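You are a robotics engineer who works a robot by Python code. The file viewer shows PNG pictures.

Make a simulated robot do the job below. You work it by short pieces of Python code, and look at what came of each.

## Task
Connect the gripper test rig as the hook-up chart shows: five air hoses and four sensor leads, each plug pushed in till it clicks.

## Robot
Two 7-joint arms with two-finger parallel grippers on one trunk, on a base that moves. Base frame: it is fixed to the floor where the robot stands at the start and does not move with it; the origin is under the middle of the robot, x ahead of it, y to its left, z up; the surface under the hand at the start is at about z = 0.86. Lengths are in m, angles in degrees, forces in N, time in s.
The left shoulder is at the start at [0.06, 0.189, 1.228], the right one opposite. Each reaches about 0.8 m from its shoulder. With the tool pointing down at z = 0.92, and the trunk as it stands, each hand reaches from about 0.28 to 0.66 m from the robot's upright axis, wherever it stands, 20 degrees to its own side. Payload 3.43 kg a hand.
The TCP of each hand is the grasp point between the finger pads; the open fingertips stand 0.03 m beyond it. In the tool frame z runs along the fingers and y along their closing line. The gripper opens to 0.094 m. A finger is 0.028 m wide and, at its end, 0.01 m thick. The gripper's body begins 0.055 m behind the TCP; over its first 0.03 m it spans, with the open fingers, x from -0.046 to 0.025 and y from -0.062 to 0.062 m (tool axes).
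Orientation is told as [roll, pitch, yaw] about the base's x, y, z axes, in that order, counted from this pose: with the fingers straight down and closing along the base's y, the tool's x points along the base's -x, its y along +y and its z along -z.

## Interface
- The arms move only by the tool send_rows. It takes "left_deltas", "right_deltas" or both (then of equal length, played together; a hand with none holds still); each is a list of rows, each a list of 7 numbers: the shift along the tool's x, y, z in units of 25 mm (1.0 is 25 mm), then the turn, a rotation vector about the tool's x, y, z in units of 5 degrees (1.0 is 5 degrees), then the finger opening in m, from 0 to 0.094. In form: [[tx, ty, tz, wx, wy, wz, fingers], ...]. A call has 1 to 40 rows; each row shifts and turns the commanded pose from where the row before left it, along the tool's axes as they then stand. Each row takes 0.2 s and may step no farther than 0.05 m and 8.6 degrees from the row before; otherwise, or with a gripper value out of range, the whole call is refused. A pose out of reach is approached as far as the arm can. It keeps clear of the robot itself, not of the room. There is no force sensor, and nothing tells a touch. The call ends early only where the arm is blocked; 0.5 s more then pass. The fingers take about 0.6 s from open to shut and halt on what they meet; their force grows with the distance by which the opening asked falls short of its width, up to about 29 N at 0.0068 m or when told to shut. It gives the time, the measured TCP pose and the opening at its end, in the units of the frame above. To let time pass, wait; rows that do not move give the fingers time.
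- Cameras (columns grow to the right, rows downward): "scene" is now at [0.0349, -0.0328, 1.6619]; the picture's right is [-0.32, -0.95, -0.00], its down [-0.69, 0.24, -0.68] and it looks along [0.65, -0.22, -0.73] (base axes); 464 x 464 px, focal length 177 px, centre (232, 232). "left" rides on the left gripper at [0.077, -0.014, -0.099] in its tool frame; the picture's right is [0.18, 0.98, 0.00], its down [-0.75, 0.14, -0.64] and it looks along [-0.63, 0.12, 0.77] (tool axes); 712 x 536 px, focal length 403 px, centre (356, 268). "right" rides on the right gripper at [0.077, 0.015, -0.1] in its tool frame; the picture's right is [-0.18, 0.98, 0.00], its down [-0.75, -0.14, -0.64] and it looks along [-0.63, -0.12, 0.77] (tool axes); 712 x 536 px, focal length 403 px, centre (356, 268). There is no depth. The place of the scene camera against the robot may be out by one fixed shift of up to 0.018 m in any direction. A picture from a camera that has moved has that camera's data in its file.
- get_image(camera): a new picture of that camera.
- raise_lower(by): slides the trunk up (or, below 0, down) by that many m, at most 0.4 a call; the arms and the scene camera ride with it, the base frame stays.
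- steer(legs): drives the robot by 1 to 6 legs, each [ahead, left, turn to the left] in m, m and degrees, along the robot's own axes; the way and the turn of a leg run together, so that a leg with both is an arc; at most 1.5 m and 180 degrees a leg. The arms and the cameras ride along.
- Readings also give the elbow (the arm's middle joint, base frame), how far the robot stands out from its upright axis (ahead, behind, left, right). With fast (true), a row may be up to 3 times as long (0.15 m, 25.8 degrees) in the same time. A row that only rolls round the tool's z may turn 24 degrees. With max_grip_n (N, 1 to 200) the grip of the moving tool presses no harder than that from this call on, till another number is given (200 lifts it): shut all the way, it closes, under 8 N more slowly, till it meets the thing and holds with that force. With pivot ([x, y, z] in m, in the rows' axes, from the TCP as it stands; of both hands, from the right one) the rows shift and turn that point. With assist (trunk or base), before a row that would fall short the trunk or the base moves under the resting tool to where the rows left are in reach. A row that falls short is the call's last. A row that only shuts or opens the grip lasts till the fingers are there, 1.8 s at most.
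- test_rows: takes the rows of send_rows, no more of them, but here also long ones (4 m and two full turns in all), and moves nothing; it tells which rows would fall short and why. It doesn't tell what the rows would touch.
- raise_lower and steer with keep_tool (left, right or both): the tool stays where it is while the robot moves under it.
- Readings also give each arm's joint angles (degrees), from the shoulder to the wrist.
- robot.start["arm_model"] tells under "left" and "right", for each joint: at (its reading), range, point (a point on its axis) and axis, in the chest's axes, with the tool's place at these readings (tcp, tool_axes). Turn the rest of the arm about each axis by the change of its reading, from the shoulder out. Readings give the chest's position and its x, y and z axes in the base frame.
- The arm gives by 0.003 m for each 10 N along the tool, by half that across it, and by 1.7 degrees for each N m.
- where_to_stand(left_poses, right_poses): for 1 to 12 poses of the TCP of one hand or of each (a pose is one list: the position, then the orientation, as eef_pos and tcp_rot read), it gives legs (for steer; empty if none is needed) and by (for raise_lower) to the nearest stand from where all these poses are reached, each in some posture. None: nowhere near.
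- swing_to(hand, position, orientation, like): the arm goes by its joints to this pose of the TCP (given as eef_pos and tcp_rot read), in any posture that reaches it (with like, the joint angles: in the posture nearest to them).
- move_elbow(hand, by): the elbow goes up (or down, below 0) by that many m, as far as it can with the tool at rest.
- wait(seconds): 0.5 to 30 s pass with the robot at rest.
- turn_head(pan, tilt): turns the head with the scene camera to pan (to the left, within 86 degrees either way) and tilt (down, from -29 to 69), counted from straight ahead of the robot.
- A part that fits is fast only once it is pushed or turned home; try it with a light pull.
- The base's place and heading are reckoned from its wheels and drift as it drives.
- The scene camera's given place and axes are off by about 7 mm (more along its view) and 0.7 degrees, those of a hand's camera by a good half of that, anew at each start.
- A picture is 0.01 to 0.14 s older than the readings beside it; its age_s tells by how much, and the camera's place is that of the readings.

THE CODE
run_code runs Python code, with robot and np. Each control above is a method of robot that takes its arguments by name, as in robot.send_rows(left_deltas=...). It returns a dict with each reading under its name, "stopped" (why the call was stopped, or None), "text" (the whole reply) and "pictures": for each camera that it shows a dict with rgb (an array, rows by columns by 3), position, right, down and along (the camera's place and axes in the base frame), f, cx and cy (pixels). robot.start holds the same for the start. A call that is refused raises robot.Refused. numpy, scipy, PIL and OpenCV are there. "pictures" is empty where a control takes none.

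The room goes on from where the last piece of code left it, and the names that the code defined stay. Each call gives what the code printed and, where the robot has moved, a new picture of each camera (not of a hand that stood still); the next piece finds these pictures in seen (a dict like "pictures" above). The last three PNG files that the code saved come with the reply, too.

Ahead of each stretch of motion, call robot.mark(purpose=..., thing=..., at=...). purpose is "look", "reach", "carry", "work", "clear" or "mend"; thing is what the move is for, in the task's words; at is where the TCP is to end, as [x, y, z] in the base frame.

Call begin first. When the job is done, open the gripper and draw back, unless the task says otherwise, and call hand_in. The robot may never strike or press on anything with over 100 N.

Request:
begin()

```text
The code runs in /workdir/runs/start0.
time_s: 0.0
left_eef_pos: [0.4479, 0.1741, 1.047]
left_tcp_rot: [0.0, 0.1, 0.0]
left_opening: 0.0937
left_joint angles: [-2.1, 25.0, 21.5, 99.3, 0.0, 34.2, 2.1]
left_elbow: [0.2642, 0.1801, 1.4593]
right_eef_pos: [0.3234, -0.4334, 1.0988]
right_tcp_rot: [0.0, 0.0, -0.1]
right_opening: 0.0938
right_joint angles: [43.0, 18.5, 12.7, 110.6, 0.0, 38.1, -43.0]
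right_elbow: [0.1799, -0.299, 1.4966]
trunk travel left (down, up): [-0.8, 0.19]
robot x, y, heading: [0.0012, -0.001, 0.3]
stands out: [0.494, 0.23, 0.256, 0.495]
chest position: [0.0016, -0.0012, 1.2269]
chest axes: [[1.0, 0.0, -0.0014], [0.0, 1.0, 0.0007], [0.0014, -0.0007, 1.0]]
head pan, tilt: [-18.8, 46.8]
at 0 s; pictures: scene, right, left
```

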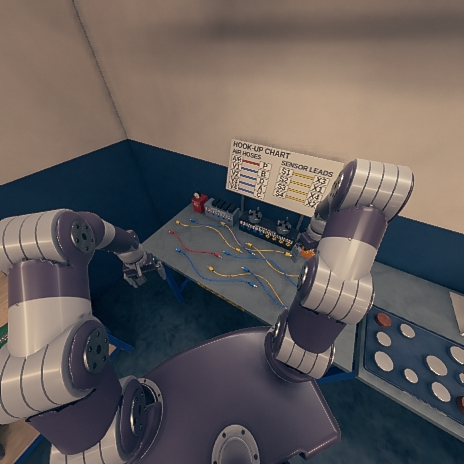

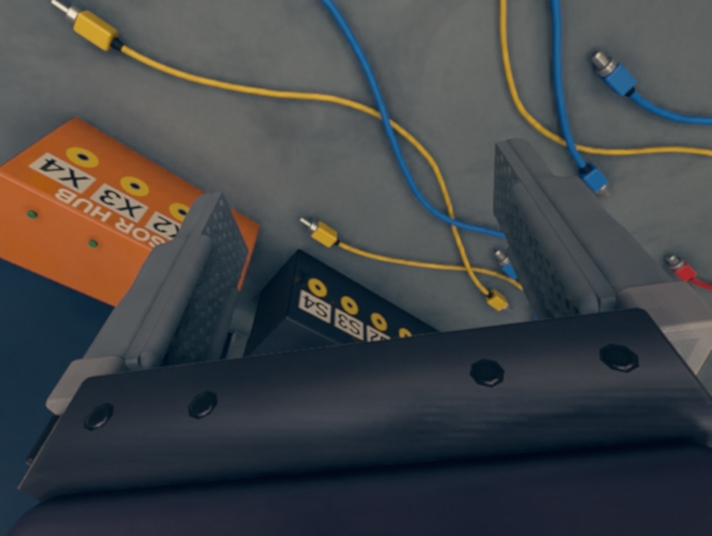

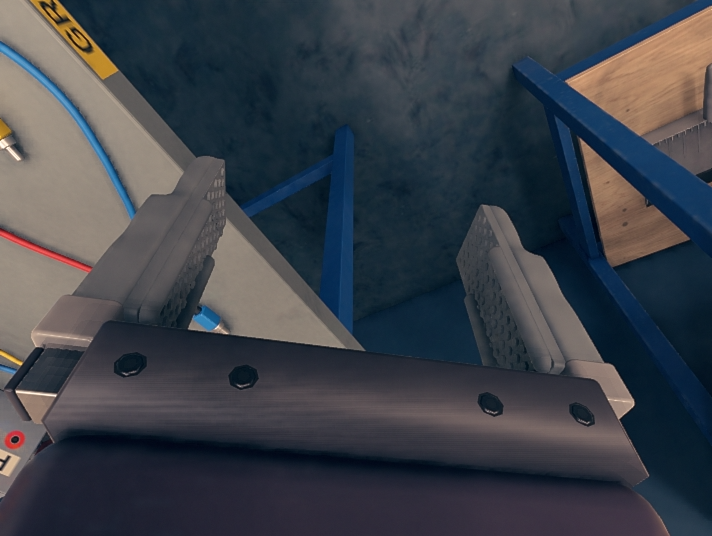

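```python
import json, os
from PIL import Image
s=robot.start
print(s.keys())
for k,v in s.items():
    if k not in('pictures','text'): print(k, v)
for c,p in s['pictures'].items():
    print(c,{k:(v if k!='rgb' else v.shape) for k,v in p.items()})
im=Image.fromarray(s['pictures']['scene']['rgb'])
im.crop((130,120,370,340)).resize((1200,1100),Image.LANCZOS).save('a.png')
print([m for m in dir(robot) if not m.startswith('_')])
```

```text
dict_keys(['stopped', 'text', 'time_s', 'left_eef_pos', 'left_tcp_rot', 'left_opening', 'left_joint angles', 'left_elbow', 'right_eef_pos', 'right_tcp_rot', 'right_opening', 'right_joint angles', 'right_elbow', 'trunk travel left (down, up)', 'robot x, y, heading', 'stands out', 'chest position', 'chest axes', 'head pan, tilt', 'pictures', 'arm_model'])
stopped None
time_s 0.0
left_eef_pos [0.4479, 0.1741, 1.047]
left_tcp_rot [0.0, 0.1, 0.0]
left_opening 0.0937
left_joint angles [-2.1, 25.0, 21.5, 99.3, 0.0, 34.2, 2.1]
left_elbow [0.2642, 0.1801, 1.4593]
right_eef_pos [0.3234, -0.4334, 1.0988]
right_tcp_rot [0.0, 0.0, -0.1]
right_opening 0.0938
right_joint angles [43.0, 18.5, 12.7, 110.6, 0.0, 38.1, -43.0]
right_elbow [0.1799, -0.299, 1.4966]
trunk travel left (down, up) [-0.8, 0.19]
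robot x, y, heading [0.0012, -0.001, 0.3]
stands out [0.494, 0.23, 0.256, 0.495]
chest position [0.0016, -0.0012, 1.2269]
chest axes [[1.0, 0.0, -0.0014], [0.0, 1.0, 0.0007], [0.0014, -0.0007, 1.0]]
head pan, tilt [-18.8, 46.8]
arm_model {'left': {'at': [-2.07, 25.03, 21.46, 99.27, -0.01, 34.21, 2.07], 'range': [[-129.0, 129.0], [-18.0, 155.0], [-26.0, 95.0], [2.0, 147.0], [-164.0, 164.0], [-115.0, 55.0], [-172.0, 172.0]], 'point': [[0.0584, 0.1897, -0.0997], [0.0583, 0.1897, 0.0003], [0.1252, 0.1874, 0.1443], [0.264, 0.1825, 0.2286], [0.3414, 0.1796, 0.1767], [0.445, 0.1758, 0.0248], [0.4451, 0.1757, -0.0452]], 'axis': [[-0.0014, 0.0007, 1.0], [0.0361, 0.9993, -0.0007], [0.0361, 0.9993, -0.0007], [0.0361, 0.9993, -0.0007], [-0.5634, 0.0209, 0.8259], [0.0362, 0.9993, -0.0006], [-0.0019, 0.0007, 1.0]], 'slides': [False, False, False, False, False, False, False], 'tcp': [0.4454, 0.1756, -0.1802], 'tool_axes': [[-1.0, 0.0001, -0.0019], [0.0001, 1.0, -0.0007], [0.0019, -0.0007, -1.0]]}, 'right': {'at': [43.03, 18.5, 12.73, 110.58, -0.04, 38.11, -42.98], 'range': [[-129.0, 129.0], [-18.0, 155.0], [-26.0, 95.0], [2.0, 147.0], [-164.0, 164.0], [-115.0, 55.0], [-172.0, 172.0]], 'point': [[0.0584, -0.188, -0.0994], [0.0583, -0.1879, 0.0006], [0.0949, -0.2222, 0.1513], [0.1766, -0.2985, 0.2692], [0.2357, -0.3537, 0.2227], [0.319, -0.4314, 0.0784], [0.3192, -0.4315, 0.0084]], 'axis': [[0.0014, -0.0007, -1.0], [0.6823, 0.731, 0.0004], [0.6823, 0.731, 0.0004], [0.6823, 0.731, 0.0004], [0.4531, -0.4224, -0.785], [0.682, 0.7314, 0.0], [0.0022, -0.002, -1.0]], 'slides': [False, False, False, False, False, False, False], 'tcp': [0.3195, -0.4318, -0.1266], 'tool_axes': [[-1.0, 0.0002, -0.0022], [0.0002, 1.0, -0.002], [0.0022, -0.002, -1.0]]}}
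scene {'position': array([ 0.0349, -0.0328,  1.6619]), 'right': array([-3.229e-01, -9.464e-01, -2.000e-04]), 'down': array([-0.6909,  0.2359, -0.6833]), 'along': array([ 0.6468, -0.2205, -0.7301]), 'f': 177.2, 'cx': 232.0, 'cy': 232.0, 'age_s': 0.027, 'rgb': (464, 464, 3)}
right {'position': array([ 0.2461, -0.4183,  1.1972]), 'right': array([ 1.841e-01,  9.829e-01, -6.000e-04]), 'down': array([ 0.7542, -0.1409,  0.6415]), 'along': array([ 0.6304, -0.1185, -0.7672]), 'f': 403.1, 'cx': 356.0, 'cy': 268.0, 'age_s': 0.039, 'rgb': (536, 712, 3)}
left {'position': array([0.3728, 0.1609, 1.1455]), 'right': array([-1.833e-01,  9.830e-01, -3.000e-04]), 'down': array([0.7543, 0.1409, 0.6412]), 'along': array([ 0.6304,  0.1173, -0.7674]), 'f': 403.1, 'cx': 356.0, 'cy': 268.0, 'age_s': 0.019, 'rgb': (536, 712, 3)}
['Refused', 'start']
at 0 s; pictures: a.png
```

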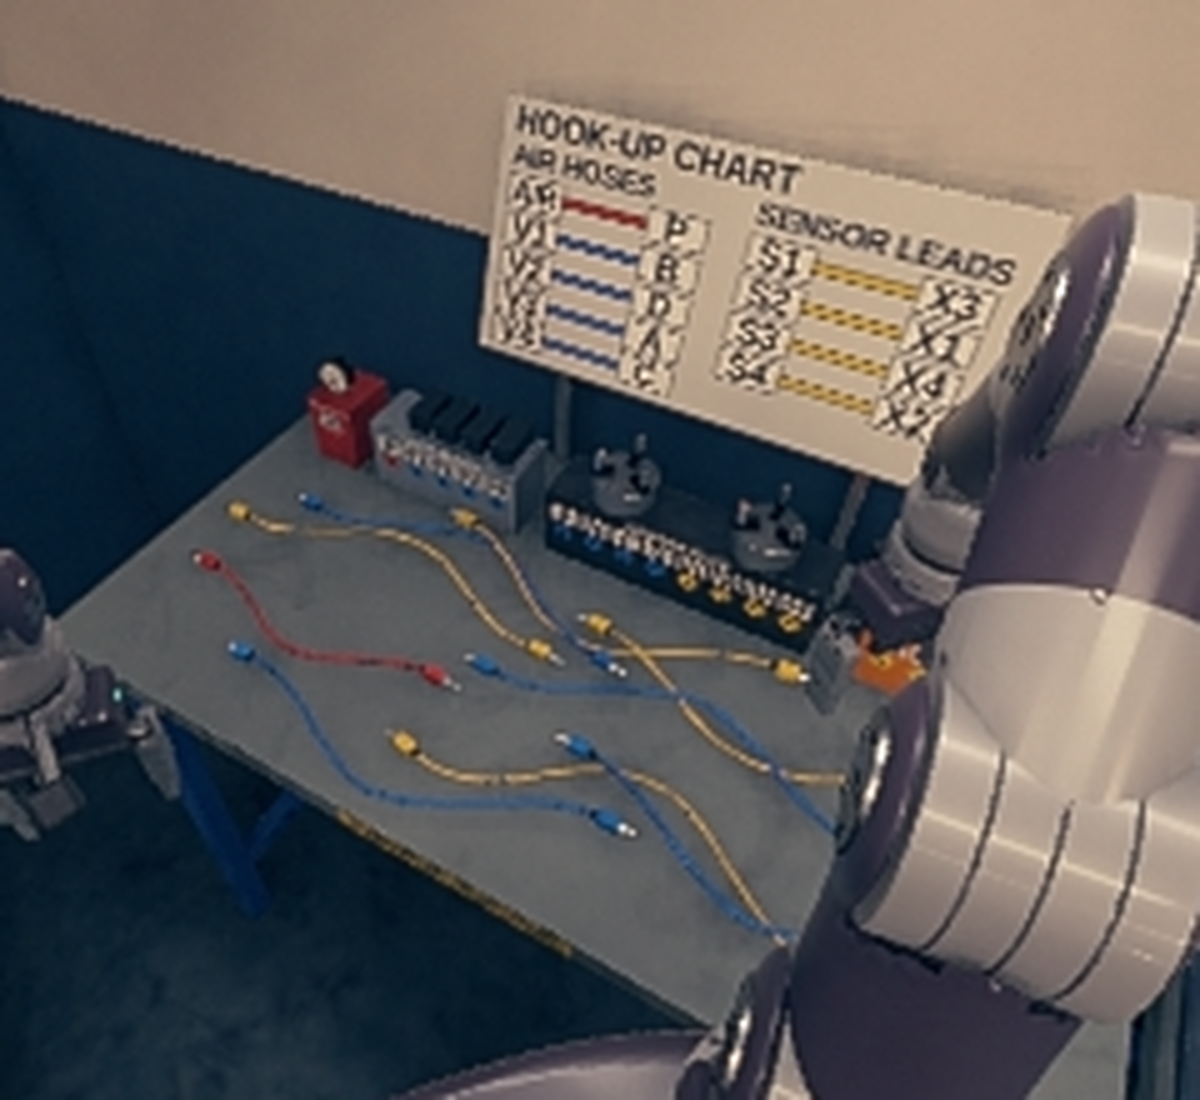

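```python
helpers = r'''
import numpy as np, cv2
from PIL import Image, ImageDraw
from scipy.spatial.transform import Rotation as Rot
def ray(p,u,v):
    d=np.array(p['along'])+np.array(p['right'])*(u-p['cx'])/p['f']+np.array(p['down'])*(v-p['cy'])/p['f']
    return d/np.linalg.norm(d)
def onz(p,u,v,z):
    d=ray(p,u,v); o=np.array(p['position']); return o+d*(z-o[2])/d[2]
def onplane(p,u,v,p0,n):
    d=ray(p,u,v); o=np.array(p['position']); return o+d*np.dot(np.array(p0)-o,n)/np.dot(d,n)
def proj(p,X):
    X=np.asarray(X,float)-np.array(p['position'])
    z=X@np.array(p['along'])
    return np.stack([p['cx']+p['f']*(X@np.array(p['right']))/z,p['cy']+p['f']*(X@np.array(p['down']))/z],-1)
def tri(obs):
    A=np.zeros((3,3));b=np.zeros(3)
    for p,u,v in obs:
        d=ray(p,u,v);M=np.eye(3)-np.outer(d,d);A+=M;b+=M@np.array(p['position'])
    X=np.linalg.solve(A,b)
    return X,[np.round(proj(p,X)-[u,v],1).tolist() for p,u,v in obs]
def warp(p,O,ex,ey,W,H):
    # pixel (i,j) -> O+ex*i+ey*j
    jj,ii=np.mgrid[0:H,0:W]
    X=np.array(O)+ii[...,None]*np.array(ex)+jj[...,None]*np.array(ey)
    uv=proj(p,X).astype(np.float32)
    z=(X-np.array(p['position']))@np.array(p['along'])
    uv[z<0.01]=-100
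    return cv2.remap(p['rgb'],uv[...,0]-0.5,uv[...,1]-0.5,cv2.INTER_CUBIC)
def crop(p,box,k,name=None,grid=20,rot=False):
    im=Image.fromarray(p['rgb']).crop(box); im=im.resize((im.width*k,im.height*k),Image.BICUBIC)
    d=ImageDraw.Draw(im)
    if grid:
        for u in range((box[0]//grid+1)*grid,box[2],grid):
            d.line([( (u-box[0])*k,0),((u-box[0])*k,8)],fill=(0,255,0)); d.text(((u-box[0])*k+2,8),str(u),fill=(0,255,0))
        for v in range((box[1]//grid+1)*grid,box[3],grid):
            d.line([(0,(v-box[1])*k),(8,(v-box[1])*k)],fill=(0,255,0)); d.text((10,(v-box[1])*k-5),str(v),fill=(0,255,0))
    if name: im.save(name)
    return im
R0=np.array([[-1,0,0],[0,1,0],[0,0,-1.]])
def rpy2R(r): return Rot.from_euler('xyz',r,degrees=True).as_matrix()@R0
def R2rpy(R): return Rot.from_matrix(R@R0.T).as_euler('xyz',degrees=True)
'''
open('h.py','w').write(helpers); exec(helpers)
P=robot.start['pictures']
def topmap(p,z,x0,x1,y0,y1,res=0.001):
    W=int((y1-y0)/res);H=int((x1-x0)/res)
    im=Image.fromarray(warp(p,[x1,y1,z],[0,-res,0],[-res,0,0],W,H)); d=ImageDraw.Draw(im)
    for x in np.arange(np.ceil(x0*10)/10,x1,0.1):
        for y in np.arange(np.ceil(y0*10)/10,y1,0.1):
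            i,j=(y1-y)/res,(x1-x)/res
            d.ellipse([i-1,j-1,i+1,j+1],fill=(0,255,0)); d.text((i+3,j),f"{x:.1f},{y:.1f}",fill=(0,255,0))
    return im
topmap(P['scene'],0.865,-0.1,1.2,-0.9,0.4,0.0012).save('a.png')
topmap(P['right'],0.865,-0.1,1.2,-0.9,0.4,0.0012).save('b.png')
topmap(P['left'],0.865,-0.1,1.2,-0.9,0.4,0.0012).save('c.png')
```

```text
at 0 s; pictures: a.png, b.png, c.png
```

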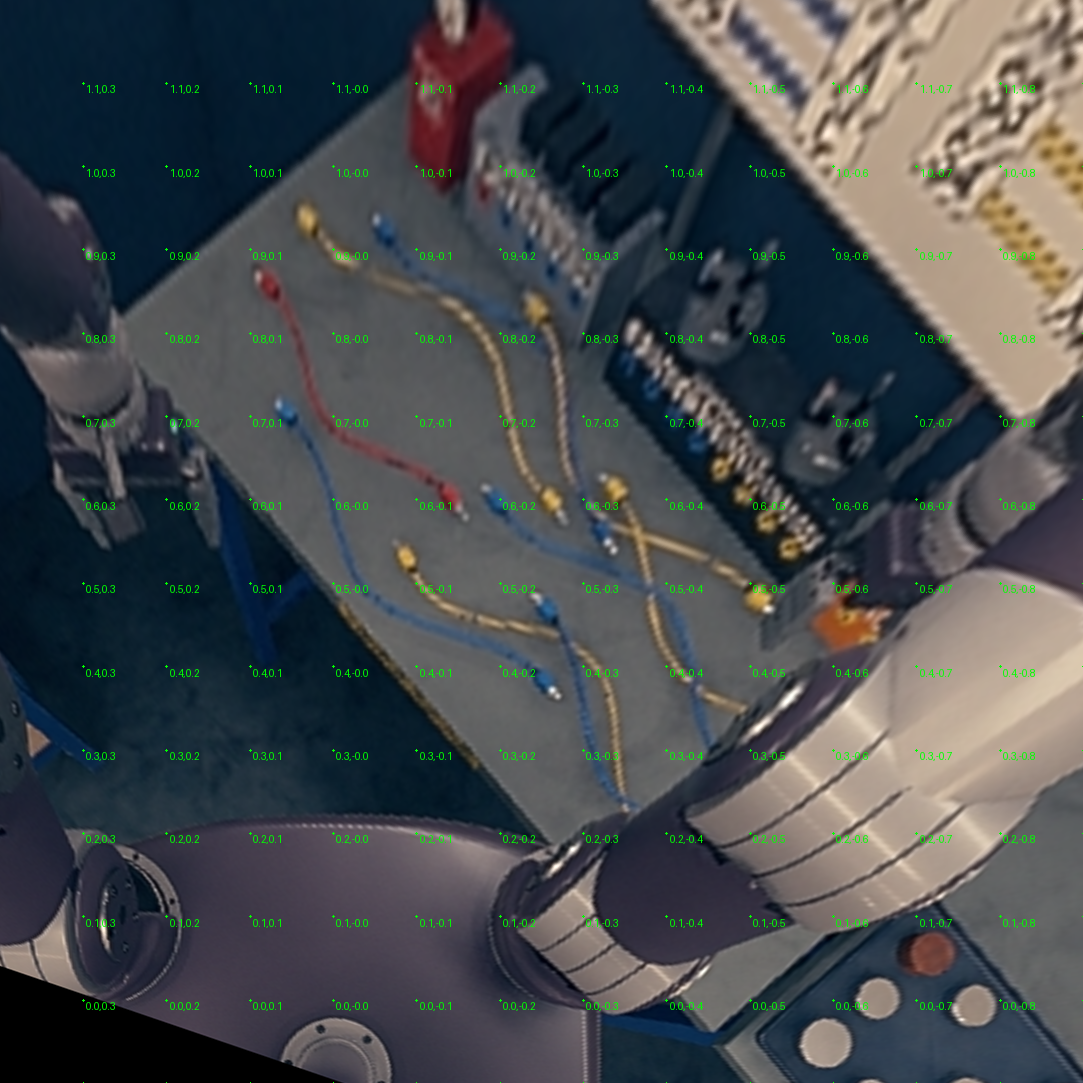

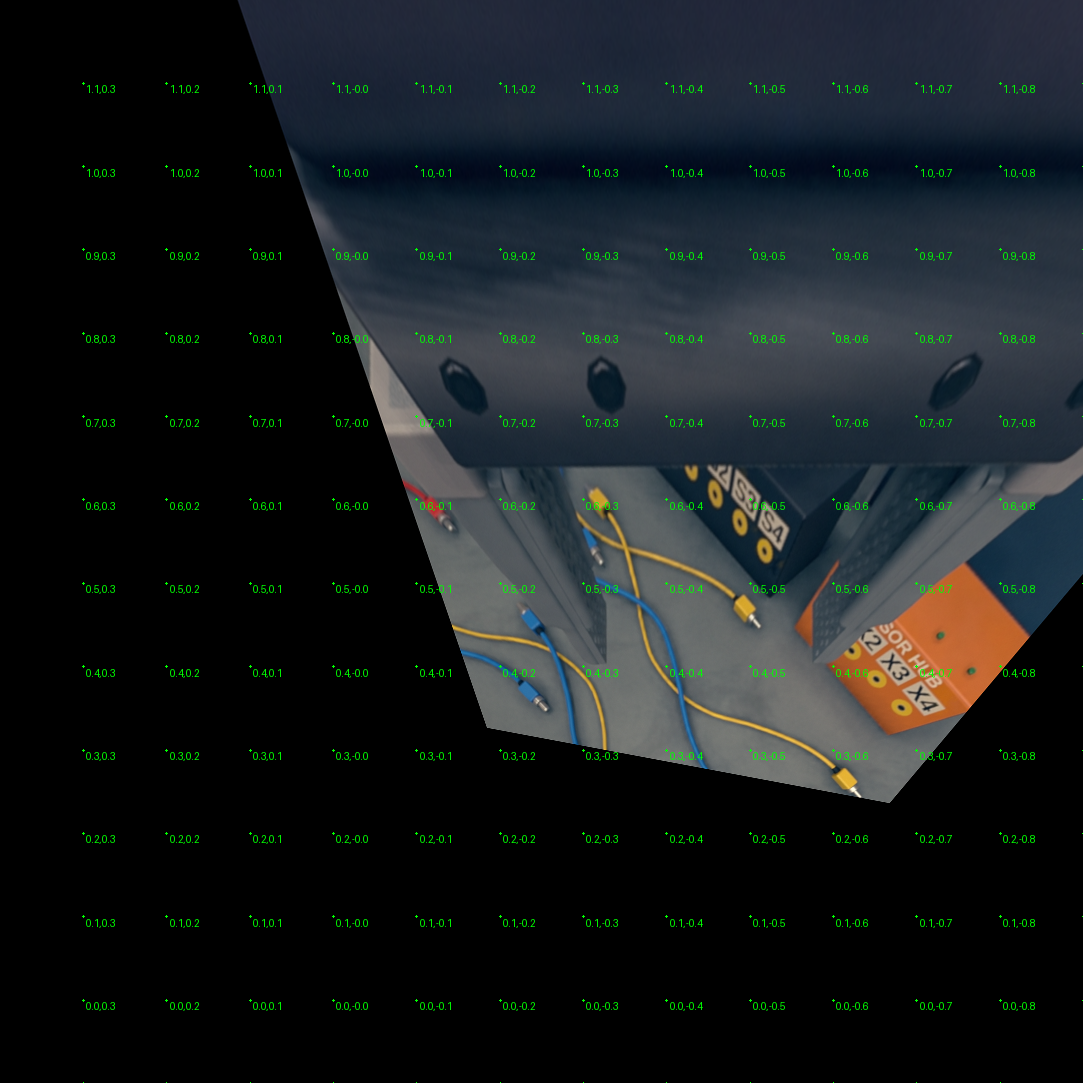

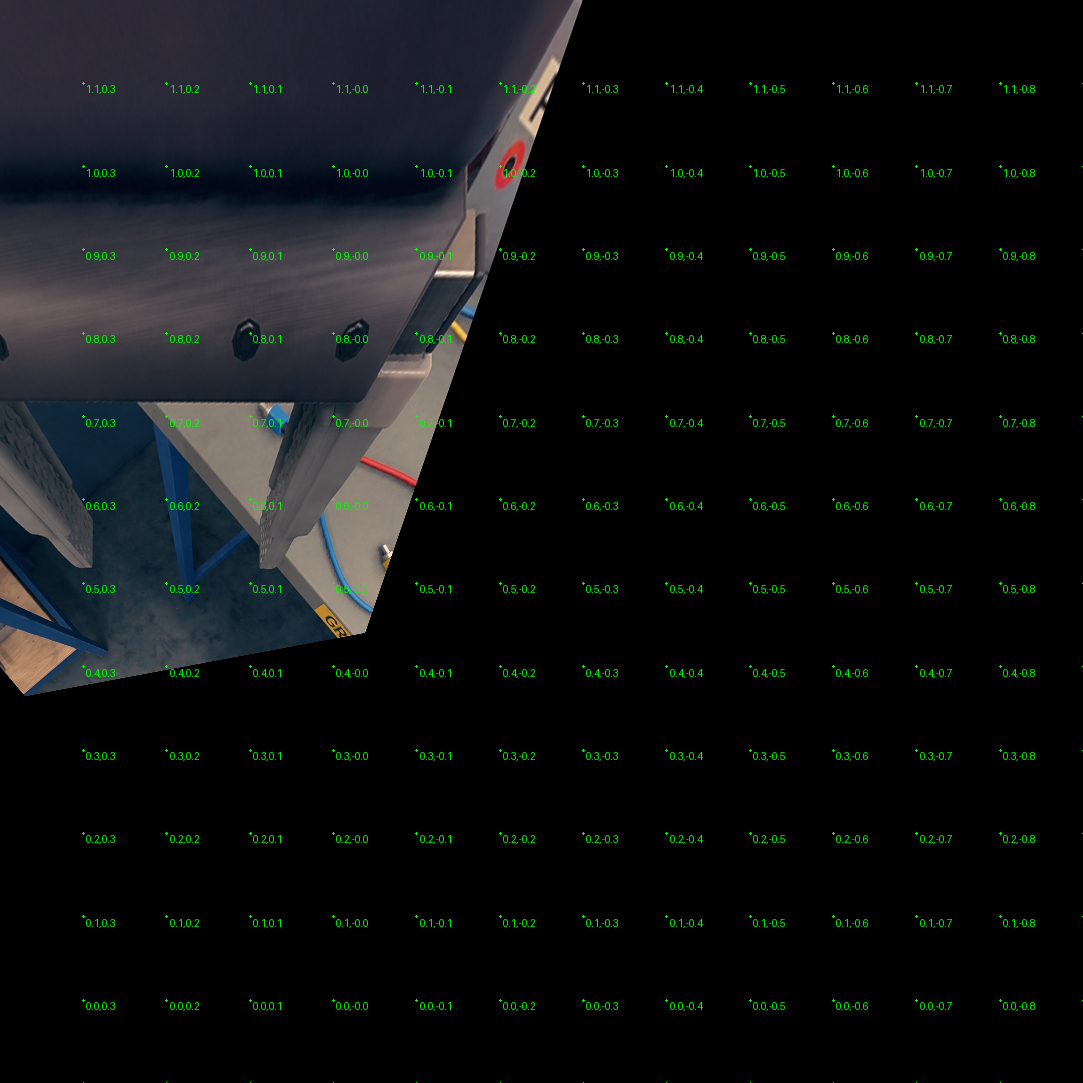

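```python
pl=P['left'];ps=P['scene'];pr=P['right']
print('left bench foot',onz(pl,522,62,0), 'bench leg foot', onz(pl,345,128,0), onz(ps,181,303,0))
print('edge L', onz(pl,118,70,0.86), onz(pl,362,348,0.86), 'lower edge',onz(pl,235,205,0.86))
print('scene edge',onz(ps,142,244,.86),onz(ps,270,324,.86))
print('right table',onz(ps,358,375,.86),onz(ps,464,452,.86),onz(ps,375,262,.86))
print('left table',onz(ps,35,425,.86),onz(ps,0,275,.86),onz(ps,130,348,0))
crop(ps,(0,140,464,464),3,'a.png')
crop(pr,(0,0,360,360),3,'b.png')
crop(pr,(400,0,712,330),3,'c.png')
```

```text
left bench foot [0.55002004 0.63167356 0.        ] bench leg foot [0.80484427 0.20896013 0.        ] [0.80127214 0.20958083 0.        ]
edge L [0.46991692 0.02046947 0.86      ] [0.71949893 0.23221132 0.86      ] lower edge [0.55957414 0.09514889 0.86      ]
scene edge [0.82413706 0.25246948 0.86      ] [ 0.19666058 -0.25526483  0.86      ]
right table [-0.0529169  -0.47269517  0.86      ] [-0.28700487 -0.62542422  0.86      ] [ 0.2901323  -0.92793934  0.86      ]
left table [0.17268015 0.55937986 0.86      ] [0.84239751 0.93041391 0.86      ] [0.57186381 0.64293878 0.        ]
at 0 s; pictures: a.png, b.png, c.png
```

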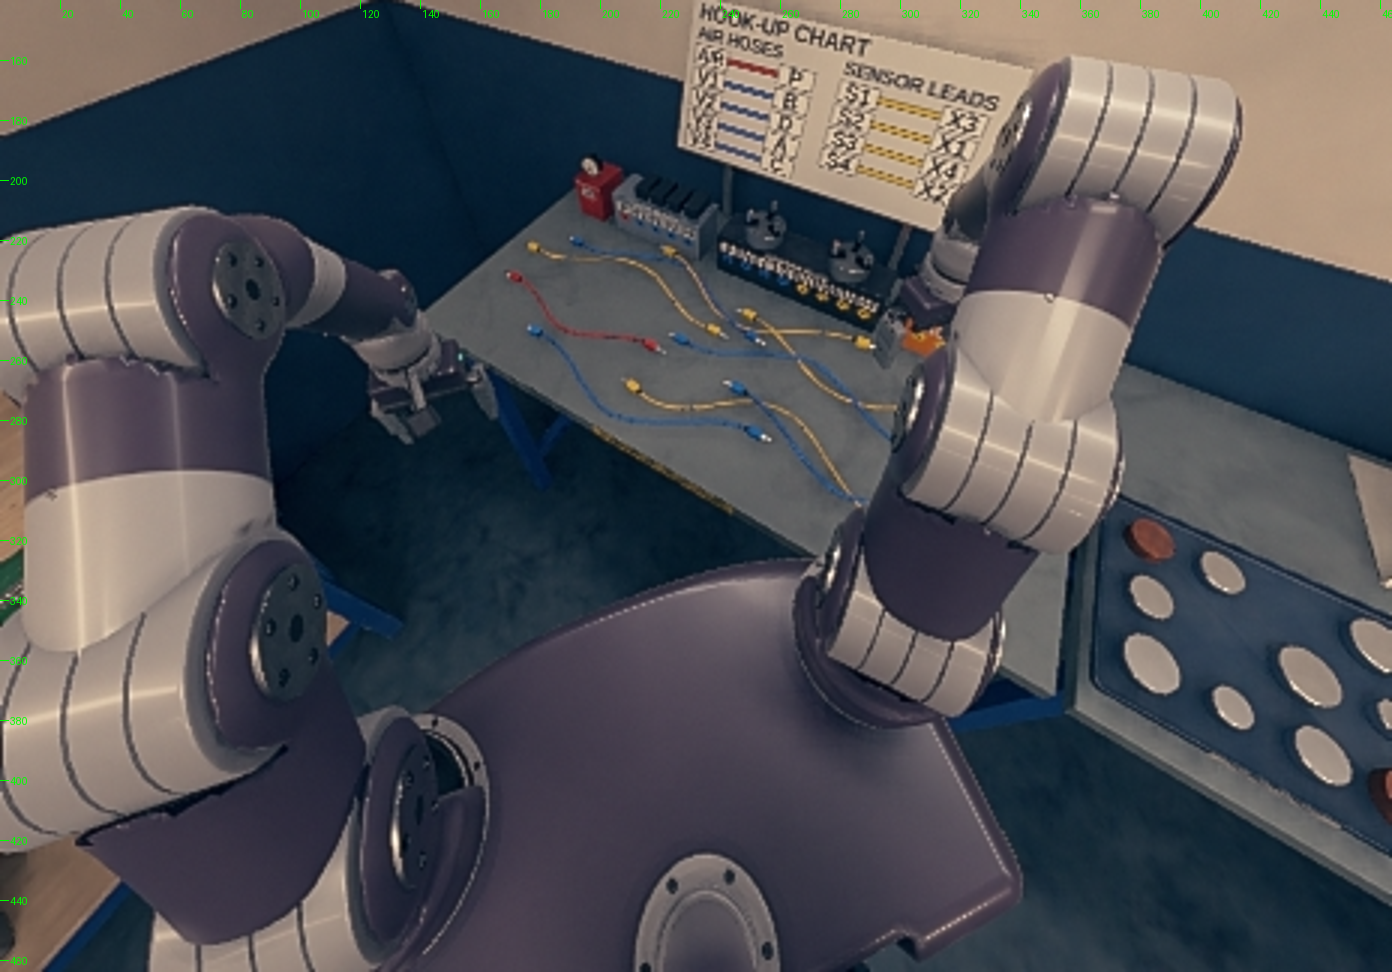

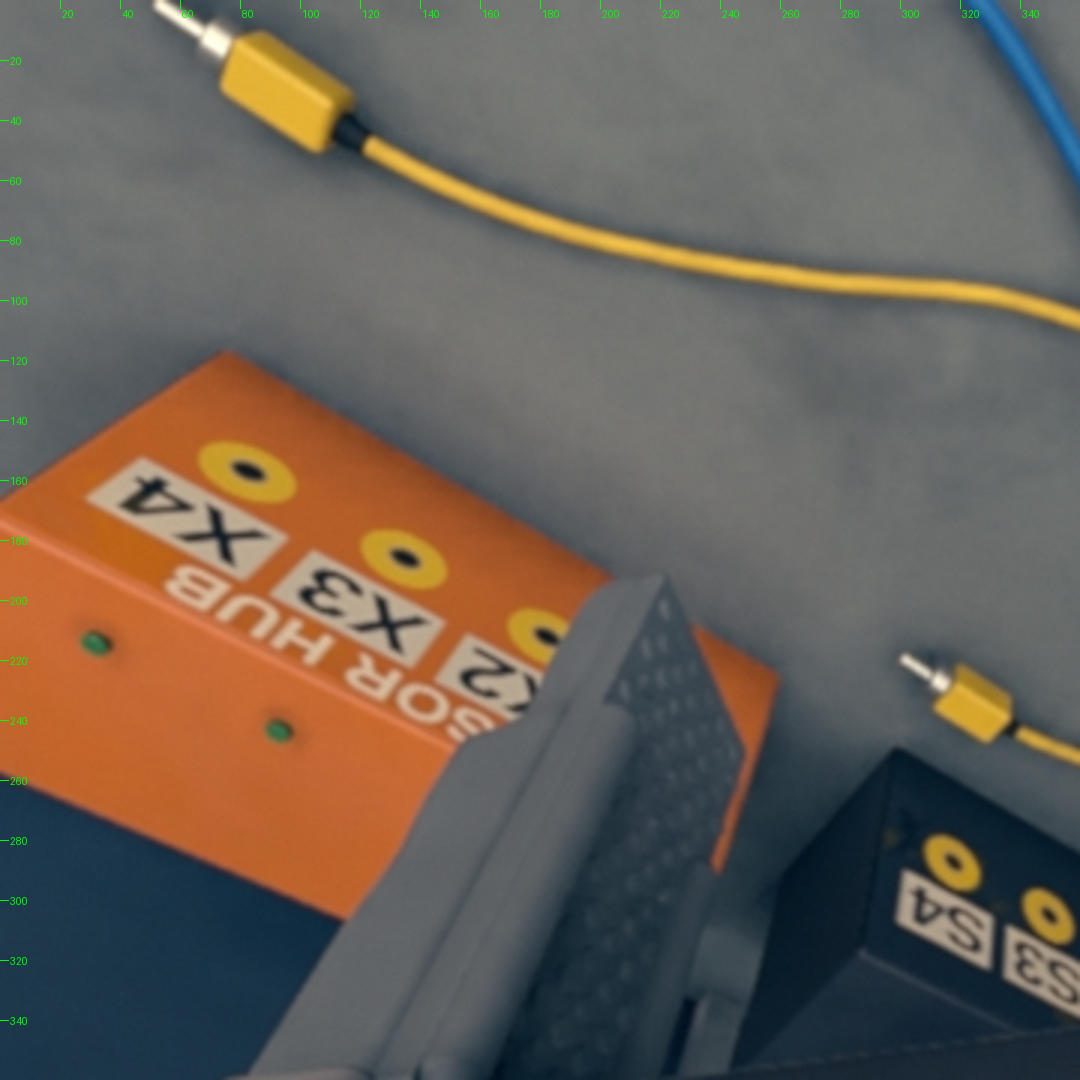

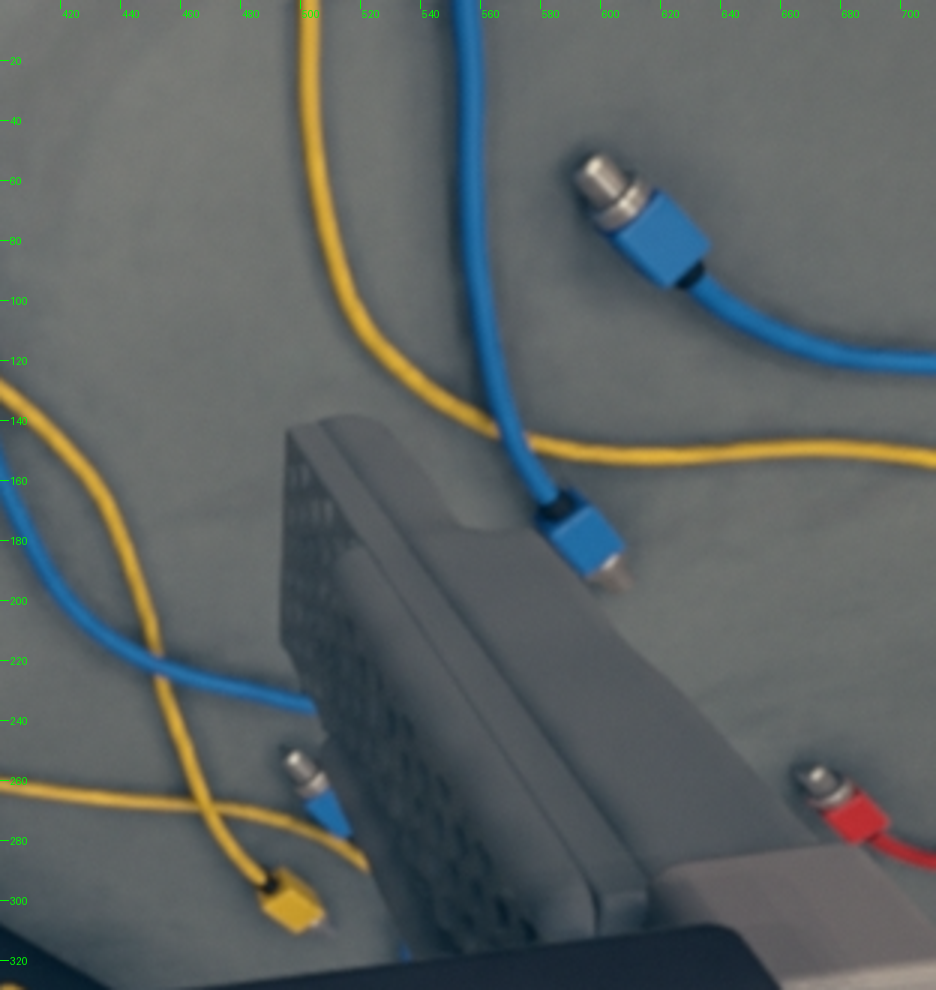

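```python
a=onz(pr,75.5,117,0.86);b=onz(pr,259.5,226,0.86);c=onz(pr,299,249,0.86);d=onz(pr,360,283,0.86)
print(a,b,c,d, np.degrees(np.arctan2(*(b-a)[1::-1])),np.degrees(np.arctan2(*(d-c)[1::-1])))
l=(b-a)/np.linalg.norm(b-a); n=np.array([l[1],-l[0],0])
print(l,n,a@n,c@n)
for u,v in [(82.5,156.5),(134.5,186),(182,212),(0,172),(155,248),(48,153),(29,165)]:
    X=onplane(pr,u,v,a,n);print(X@l,X[2])
for u,v in [(317.5,287.5),(349.5,305),(288,316)]:
    X=onplane(pr,u,v,c,n);print(X@l,X[2])
# plug
for pts in [[(85,11),(117,31),(106,50),(73,29)],[(302,219),(313,226),(336,240)]]:
    X=[onz(pr,u,v,0.872) for u,v in pts]; print([round(np.linalg.norm(X[i]-X[i-1]),4) for i in range(len(X))])
X=[onz(pr,u,v,0.875) for u,v in [(620,64),(637,81),(624,95),(606,78)]]; print([round(np.linalg.norm(X[i]-X[i-1]),4) for i in range(len(X))])
# triangulate some plugs with the scene
print(tri([(pr,324,234),(ps,287.5,254)]))
print(tri([(pr,620,80),(ps,252,284)]))
```

```text
[ 0.31968558 -0.6693124   0.86      ] [ 0.45141552 -0.55542908  0.86      ] [ 0.48665321 -0.52438222  0.86      ] [ 0.54562914 -0.47000931  0.86      ] 40.84410674270615 42.67452919991048
[7.56491823e-01 6.54003151e-01 6.37573047e-16] [ 0.65400315 -0.75649182  0.        ] 0.7154047319913913 0.7149635926292391
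-0.1700717483014782 0.9010252215921761
-0.12946750211748584 0.9015075855793141
-0.08901005227599516 0.9008660075140329
-0.19345873723663137 0.9565607253593442
-0.09175062195007554 0.9543715647349482
-0.1861097880219278 0.9170611842326193
-0.18695535324647441 0.9378799828601745
0.052556067029238665 0.9010257006756588
0.09305248975946206 0.900437252649916
0.02620312486745844 0.9553431730163368
[np.float64(0.0169), np.float64(0.0211), np.float64(0.0174), np.float64(0.0223)]
[np.float64(0.0402), np.float64(0.0128), np.float64(0.0274)]
[np.float64(0.0115), np.float64(0.0212), np.float64(0.0115), np.float64(0.0223)]
(array([ 0.46177317, -0.49014395,  0.89004519]), [[-0.6, 8.3], [0.1, 1.5]])
(array([ 0.36690218, -0.24663422,  0.89013158]), [[0.4, 8.1], [0.5, 1.1]])
at 0 s; pictures: none, as the robot has not moved
```

```python
def toolcam(p,pos,rot):
    R=rpy2R(rot); q=dict(p)
    q['position']=R.T@(np.array(p['position'])-pos)
    for k in('right','down','along'): q[k]=R.T@np.array(p[k])
    return q
tr=toolcam(pr,s['right_eef_pos'],s['right_tcp_rot']); tl=toolcam(pl,s['left_eef_pos'],s['left_tcp_rot'])
for t in (tr,tl): print({k:np.round(t[k],4) for k in('position','right','down','along')})
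ims=[]
for t,y in((tr,0.0469),(tr,-0.0469),(tl,0.0469),(tl,-0.0469)):
    res=0.0002
    im=Image.fromarray(warp(t,[-0.035,y,-0.06],[res,0,0],[0,0,res],350,550)); d=ImageDraw.Draw(im)
    for x in np.arange(-0.03,0.031,0.01):
        for z in np.arange(-0.05,0.041,0.01):
            i,j=(x+0.035)/res,(z+0.06)/res; d.ellipse([i-1,j-1,i+1,j+1],fill=(255,0,0) if abs(x)+abs(z)<1e-6 else (0,255,0))
    ims.append(np.array(im))
Image.fromarray(np.hstack(ims)).save('a.png')
```

```text
{'position': array([ 0.0773,  0.015 , -0.0984]), 'right': array([-1.824e-01,  9.832e-01,  6.000e-04]), 'down': array([-0.7544, -0.1396, -0.6415]), 'along': array([-0.6306, -0.1174,  0.7672])}
{'position': array([ 0.0753, -0.0132, -0.0984]), 'right': array([1.833e-01, 9.830e-01, 6.000e-04]), 'down': array([-0.7532,  0.1409, -0.6425]), 'along': array([-0.6317,  0.1173,  0.7663])}
at 0 s; pictures: a.png
```

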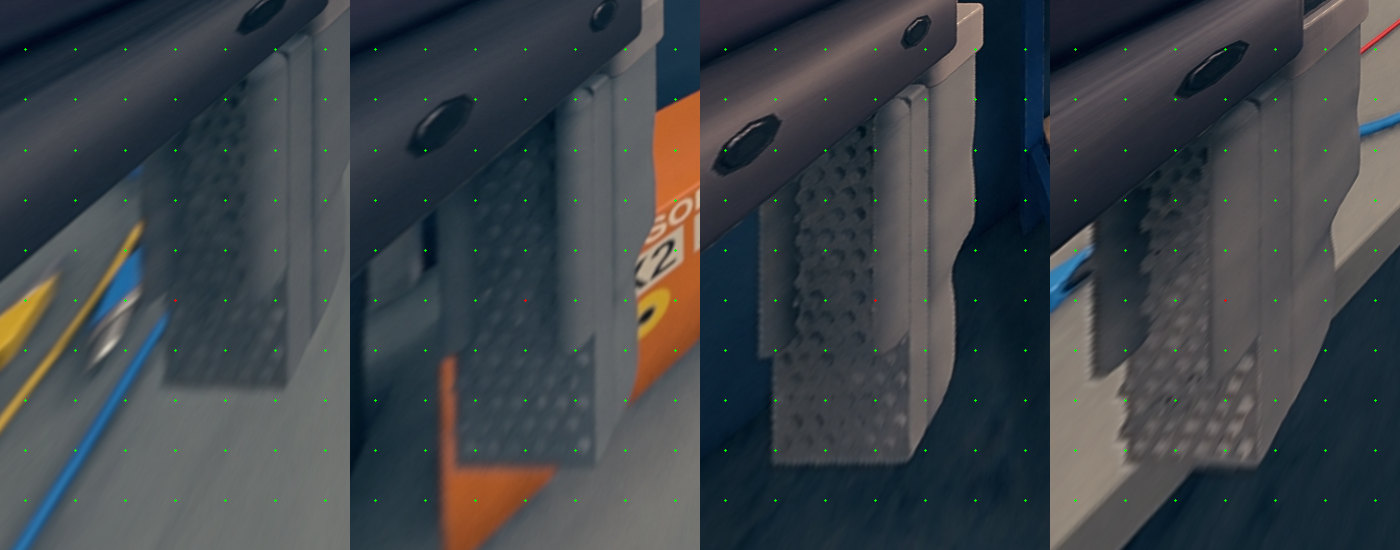

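```python
kin = r'''
from scipy.optimize import least_squares
AM=robot.start['arm_model']
def fk(h,q,all=False):
    m=AM[h]; R=np.eye(3); t=np.zeros(3); pts=[]
    for i in range(7):
        a=np.array(m['axis'][i]);a=a/np.linalg.norm(a);p=np.array(m['point'][i])
        pts.append(R@p+t)
        Ri=Rot.from_rotvec(a*np.radians(q[i]-m['at'][i])).as_matrix()
        t=R@(p-Ri@p)+t; R=R@Ri
    P=R@np.array(m['tcp'])+t; RR=R@np.array(m['tool_axes']).T
    return (P,RR,np.array(pts)) if all else (P,RR)
def ik(h,P,R,q0):
    rg=np.array(AM[h]['range']); q0=np.clip(q0,rg[:,0]+.6,rg[:,1]-.6)
    def f(q):
        p,r=fk(h,q)
        return np.r_[(p-P)*1000,Rot.from_matrix(r@R.T).as_rotvec()*200,(q-q0)*0.002]
    r=least_squares(f,q0,bounds=(rg[:,0]+.5,rg[:,1]-.5),max_nfev=60)
    return r.x,np.linalg.norm(r.fun[:6])
def Rz(a): return Rot.from_euler('z',a,degrees=True).as_matrix()
def Ry(a): return Rot.from_euler('y',a,degrees=True).as_matrix()
def toolR(yaw,tilt): return Rz(yaw)@Ry(-tilt)@R0
'''
open('k.py','w').write(kin); exec(kin)
print(toolR(0,20))
th=np.radians(-49.7); N=np.array([np.cos(th),np.sin(th),0]); L=np.array([-np.sin(th),np.cos(th),0])
def nl(X): return np.array([X@N,X@L,X[2]])
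def mp(i,j): return np.array([1.2-j*0.0012-0.012,0.4-i*0.0012+0.005,0.867])
plugs={'R_l':(268,286),'R_r':(450,497),'Y1_l':(307,218),'Y1_r':(552,502),'B1_l':(384,230),'B1_r':(603,533),'Y2_l':(537,308),'Y2_r':(756,598),'Y3_l':(615,489),'B2_l':(497,505),'B3_l':(286,411),'B3_r':(545,681),'Y4_l':(406,557),'B4_l':(547,608),'Y3_r':(858,770)}
for k,v in plugs.items(): print(k,np.round(nl(mp(*v)),3))
for n0 in (0.06,0.09):
  for tilt in (10,15,20):
    out=[]
    for h,l in (('left',0.695),('left',0.5),('left',0.24),('right',0.24),('right',0.05),('right',-0.17)):
        R=toolR(0,tilt); P=np.array([0.715-0.017-n0,l-0.26,0.90-1.227])-R[:,2]*0.02
        q,e=ik(h,P,R,np.array(AM[h]['at'])); out.append(round(e,1))
    print(n0,tilt,out)
```

```text
[[-0.93969262  0.          0.34202014]
 [ 0.          1.          0.        ]
 [-0.34202014  0.         -0.93969262]]
R_l [0.483 0.698 0.867]
R_r [0.486 0.364 0.867]
Y1_l [0.571 0.73  0.867]
Y1_r [0.575 0.28  0.867]
B1_l [0.632 0.659 0.867]
B1_r [0.598 0.212 0.867]
Y2_l [0.712 0.469 0.867]
Y2_r [0.687 0.034 0.867]
Y3_l [0.643 0.243 0.867]
B2_l [0.522 0.32  0.867]
B3_l [0.402 0.57  0.867]
B3_r [0.43  0.122 0.867]
Y4_l [0.399 0.343 0.867]
B4_l [0.488 0.187 0.867]
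Y3_r [ 0.647 -0.203  0.867]
0.06 10 [np.float64(9.1), np.float64(0.0), np.float64(0.7), np.float64(0.0), np.float64(0.0), np.float64(8.3)]
0.06 15 [np.float64(0.0), np.float64(0.0), np.float64(0.0), np.float64(0.0), np.float64(0.0), np.float64(0.0)]
0.06 20 [np.float64(0.0), np.float64(0.0), np.float64(0.0), np.float64(2.8), np.float64(0.0), np.float64(0.0)]
0.09 10 [np.float64(0.0), np.float64(0.0), np.float64(0.0), np.float64(0.0), np.float64(0.0), np.float64(0.0)]
0.09 15 [np.float64(0.0), np.float64(0.0), np.float64(0.0), np.float64(0.0), np.float64(0.0), np.float64(0.0)]
0.09 20 [np.float64(0.0), np.float64(0.0), np.float64(0.0), np.float64(0.0), np.float64(0.0), np.float64(0.0)]
at 0 s; pictures: none, as the robot has not moved
```

```python
D=0.082*N+0.26*L-np.array([0.0012,-0.001,0])
t=np.radians(-50.0)
V=np.array([[np.sin(t),-(1-np.cos(t))],[1-np.cos(t),np.sin(t)]])/t
leg=np.linalg.solve(V,(Rz(-0.3)@D)[:2]); print(D,leg)
robot.mark(purpose='reach',thing='gripper test rig',at=list(map(float,0.53*N+0.435*L+[0,0,1.047])))
r=robot.steer(legs=[[float(leg[0]),float(leg[1]),-50.0]]); print(r['text'])
r=robot.turn_head(pan=0,tilt=50); print(r['text'])
```

```text
[0.25013053 0.10662654 0.        ] [0.18861824 0.20792762]
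time_s: 3.1
left_eef_pos: [0.6766, -0.1127, 1.0453]
left_tcp_rot: [0.1, 0.2, -48.5]
left_opening: 0.0937
left_joint angles: [-2.1, 25.1, 21.4, 99.2, -0.1, 34.3, 2.2]
left_elbow: [0.563, 0.0286, 1.4551]
right_eef_pos: [0.1378, -0.4215, 1.0995]
right_tcp_rot: [-0.1, 0.1, -48.4]
right_opening: 0.0938
right_joint angles: [43.0, 18.6, 12.7, 110.5, -0.1, 38.3, -43.0]
right_elbow: [0.142, -0.2269, 1.4951]
trunk travel left (down, up): [-0.8, 0.19]
robot x, y, heading: [0.2465, 0.1078, -48.4]
stands out: [0.495, 0.265, 0.262, 0.495]
chest position: [0.2489, 0.1049, 1.2273]
chest axes: [[0.6635, -0.7482, -0.0019], [0.7482, 0.6635, 0.0006], [0.0009, -0.0018, 1.0]]
head pan, tilt: [-18.8, 46.8]
time_s: 4.3
left_eef_pos: [0.6761, -0.1123, 1.0456]
left_tcp_rot: [0.1, 0.1, -48.5]
left_opening: 0.0937
left_joint angles: [-2.1, 25.1, 21.4, 99.2, -0.1, 34.3, 2.2]
left_elbow: [0.563, 0.0286, 1.4551]
right_eef_pos: [0.1376, -0.4217, 1.0994]
right_tcp_rot: [-0.1, 0.1, -48.4]
right_opening: 0.0938
right_joint angles: [43.0, 18.5, 12.7, 110.5, -0.1, 38.2, -43.0]
right_elbow: [0.142, -0.2269, 1.4951]
trunk travel left (down, up): [-0.8, 0.19]
robot x, y, heading: [0.2464, 0.1078, -48.4]
stands out: [0.495, 0.265, 0.262, 0.496]
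chest position: [0.2479, 0.1049, 1.2282]
chest axes: [[0.6636, -0.7481, -0.0015], [0.7481, 0.6636, 0.0007], [0.0004, -0.0016, 1.0]]
head pan, tilt: [0.0, 50.1]
at 4 s; pictures: scene, right, left
```

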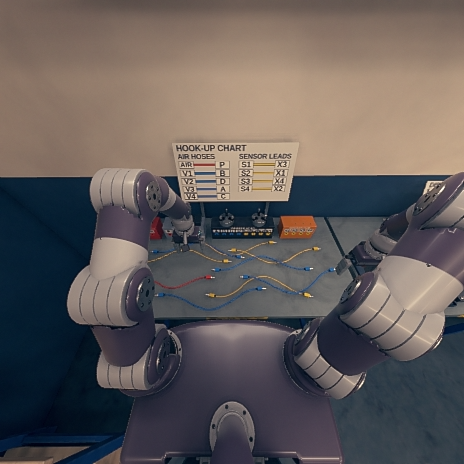

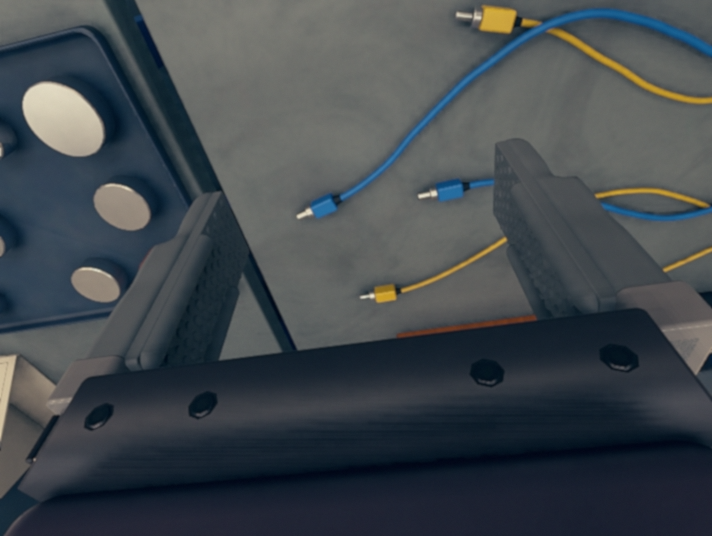

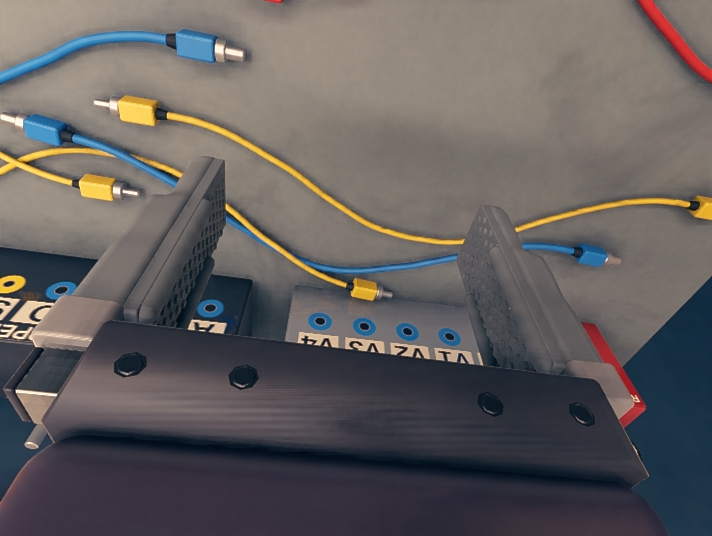

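```python
LOG=[]
def snap(cams=('left','right','scene'),tag=''):
    out={}
    for c in cams:
        r=robot.get_image(camera=c); p=r['pictures'][c]; p=dict(p); p['r']={k:v for k,v in r.items() if k not in('pictures','text')}; p['cam']=c;p['tag']=tag
        LOG.append(p); out[c]=p
    return out
S1=snap(tag='stand')
print(S1['left']['r'])
ps=S1['scene']
# average several scene pictures to cut grain
acc=np.mean([robot.get_image(camera='scene')['pictures']['scene']['rgb'].astype(float) for _ in range(6)],0); ps['rgb']=acc.astype(np.uint8)
crop(ps,(160,135,320,245),8,'a.png',grid=0)
def bmap(p,z=0.867,n0=0.28,n1=0.9,l0=-0.38,l1=0.85,res=0.0008,lab=True):
    W=int((l1-l0)/res);H=int((n1-n0)/res)
    im=Image.fromarray(warp(p,n1*N+l1*L+[0,0,z],-res*L,-res*N,W,H)); d=ImageDraw.Draw(im)
    if lab:
      for x in np.arange(np.ceil(n0*10)/10,n1,0.1):
        for y in np.arange(np.ceil(l0*10)/10,l1,0.1):
            i,j=(l1-y)/res,(n1-x)/res
            d.ellipse([i-1,j-1,i+1,j+1],fill=(0,255,0)); d.text((i+3,j),f"{x:.1f},{y:.1f}",fill=(0,255,0))
    return im
bmap(ps).save('b.png')
A=np.array(bmap(S1['left']));B=np.array(bmap(S1['right'])); A[:,860:]=B[:,860:]; Image.fromarray(A).save('c.png')
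```

```text
{'stopped': None, 'taken': ''}
at 4 s; pictures: a.png, b.png, c.png
```

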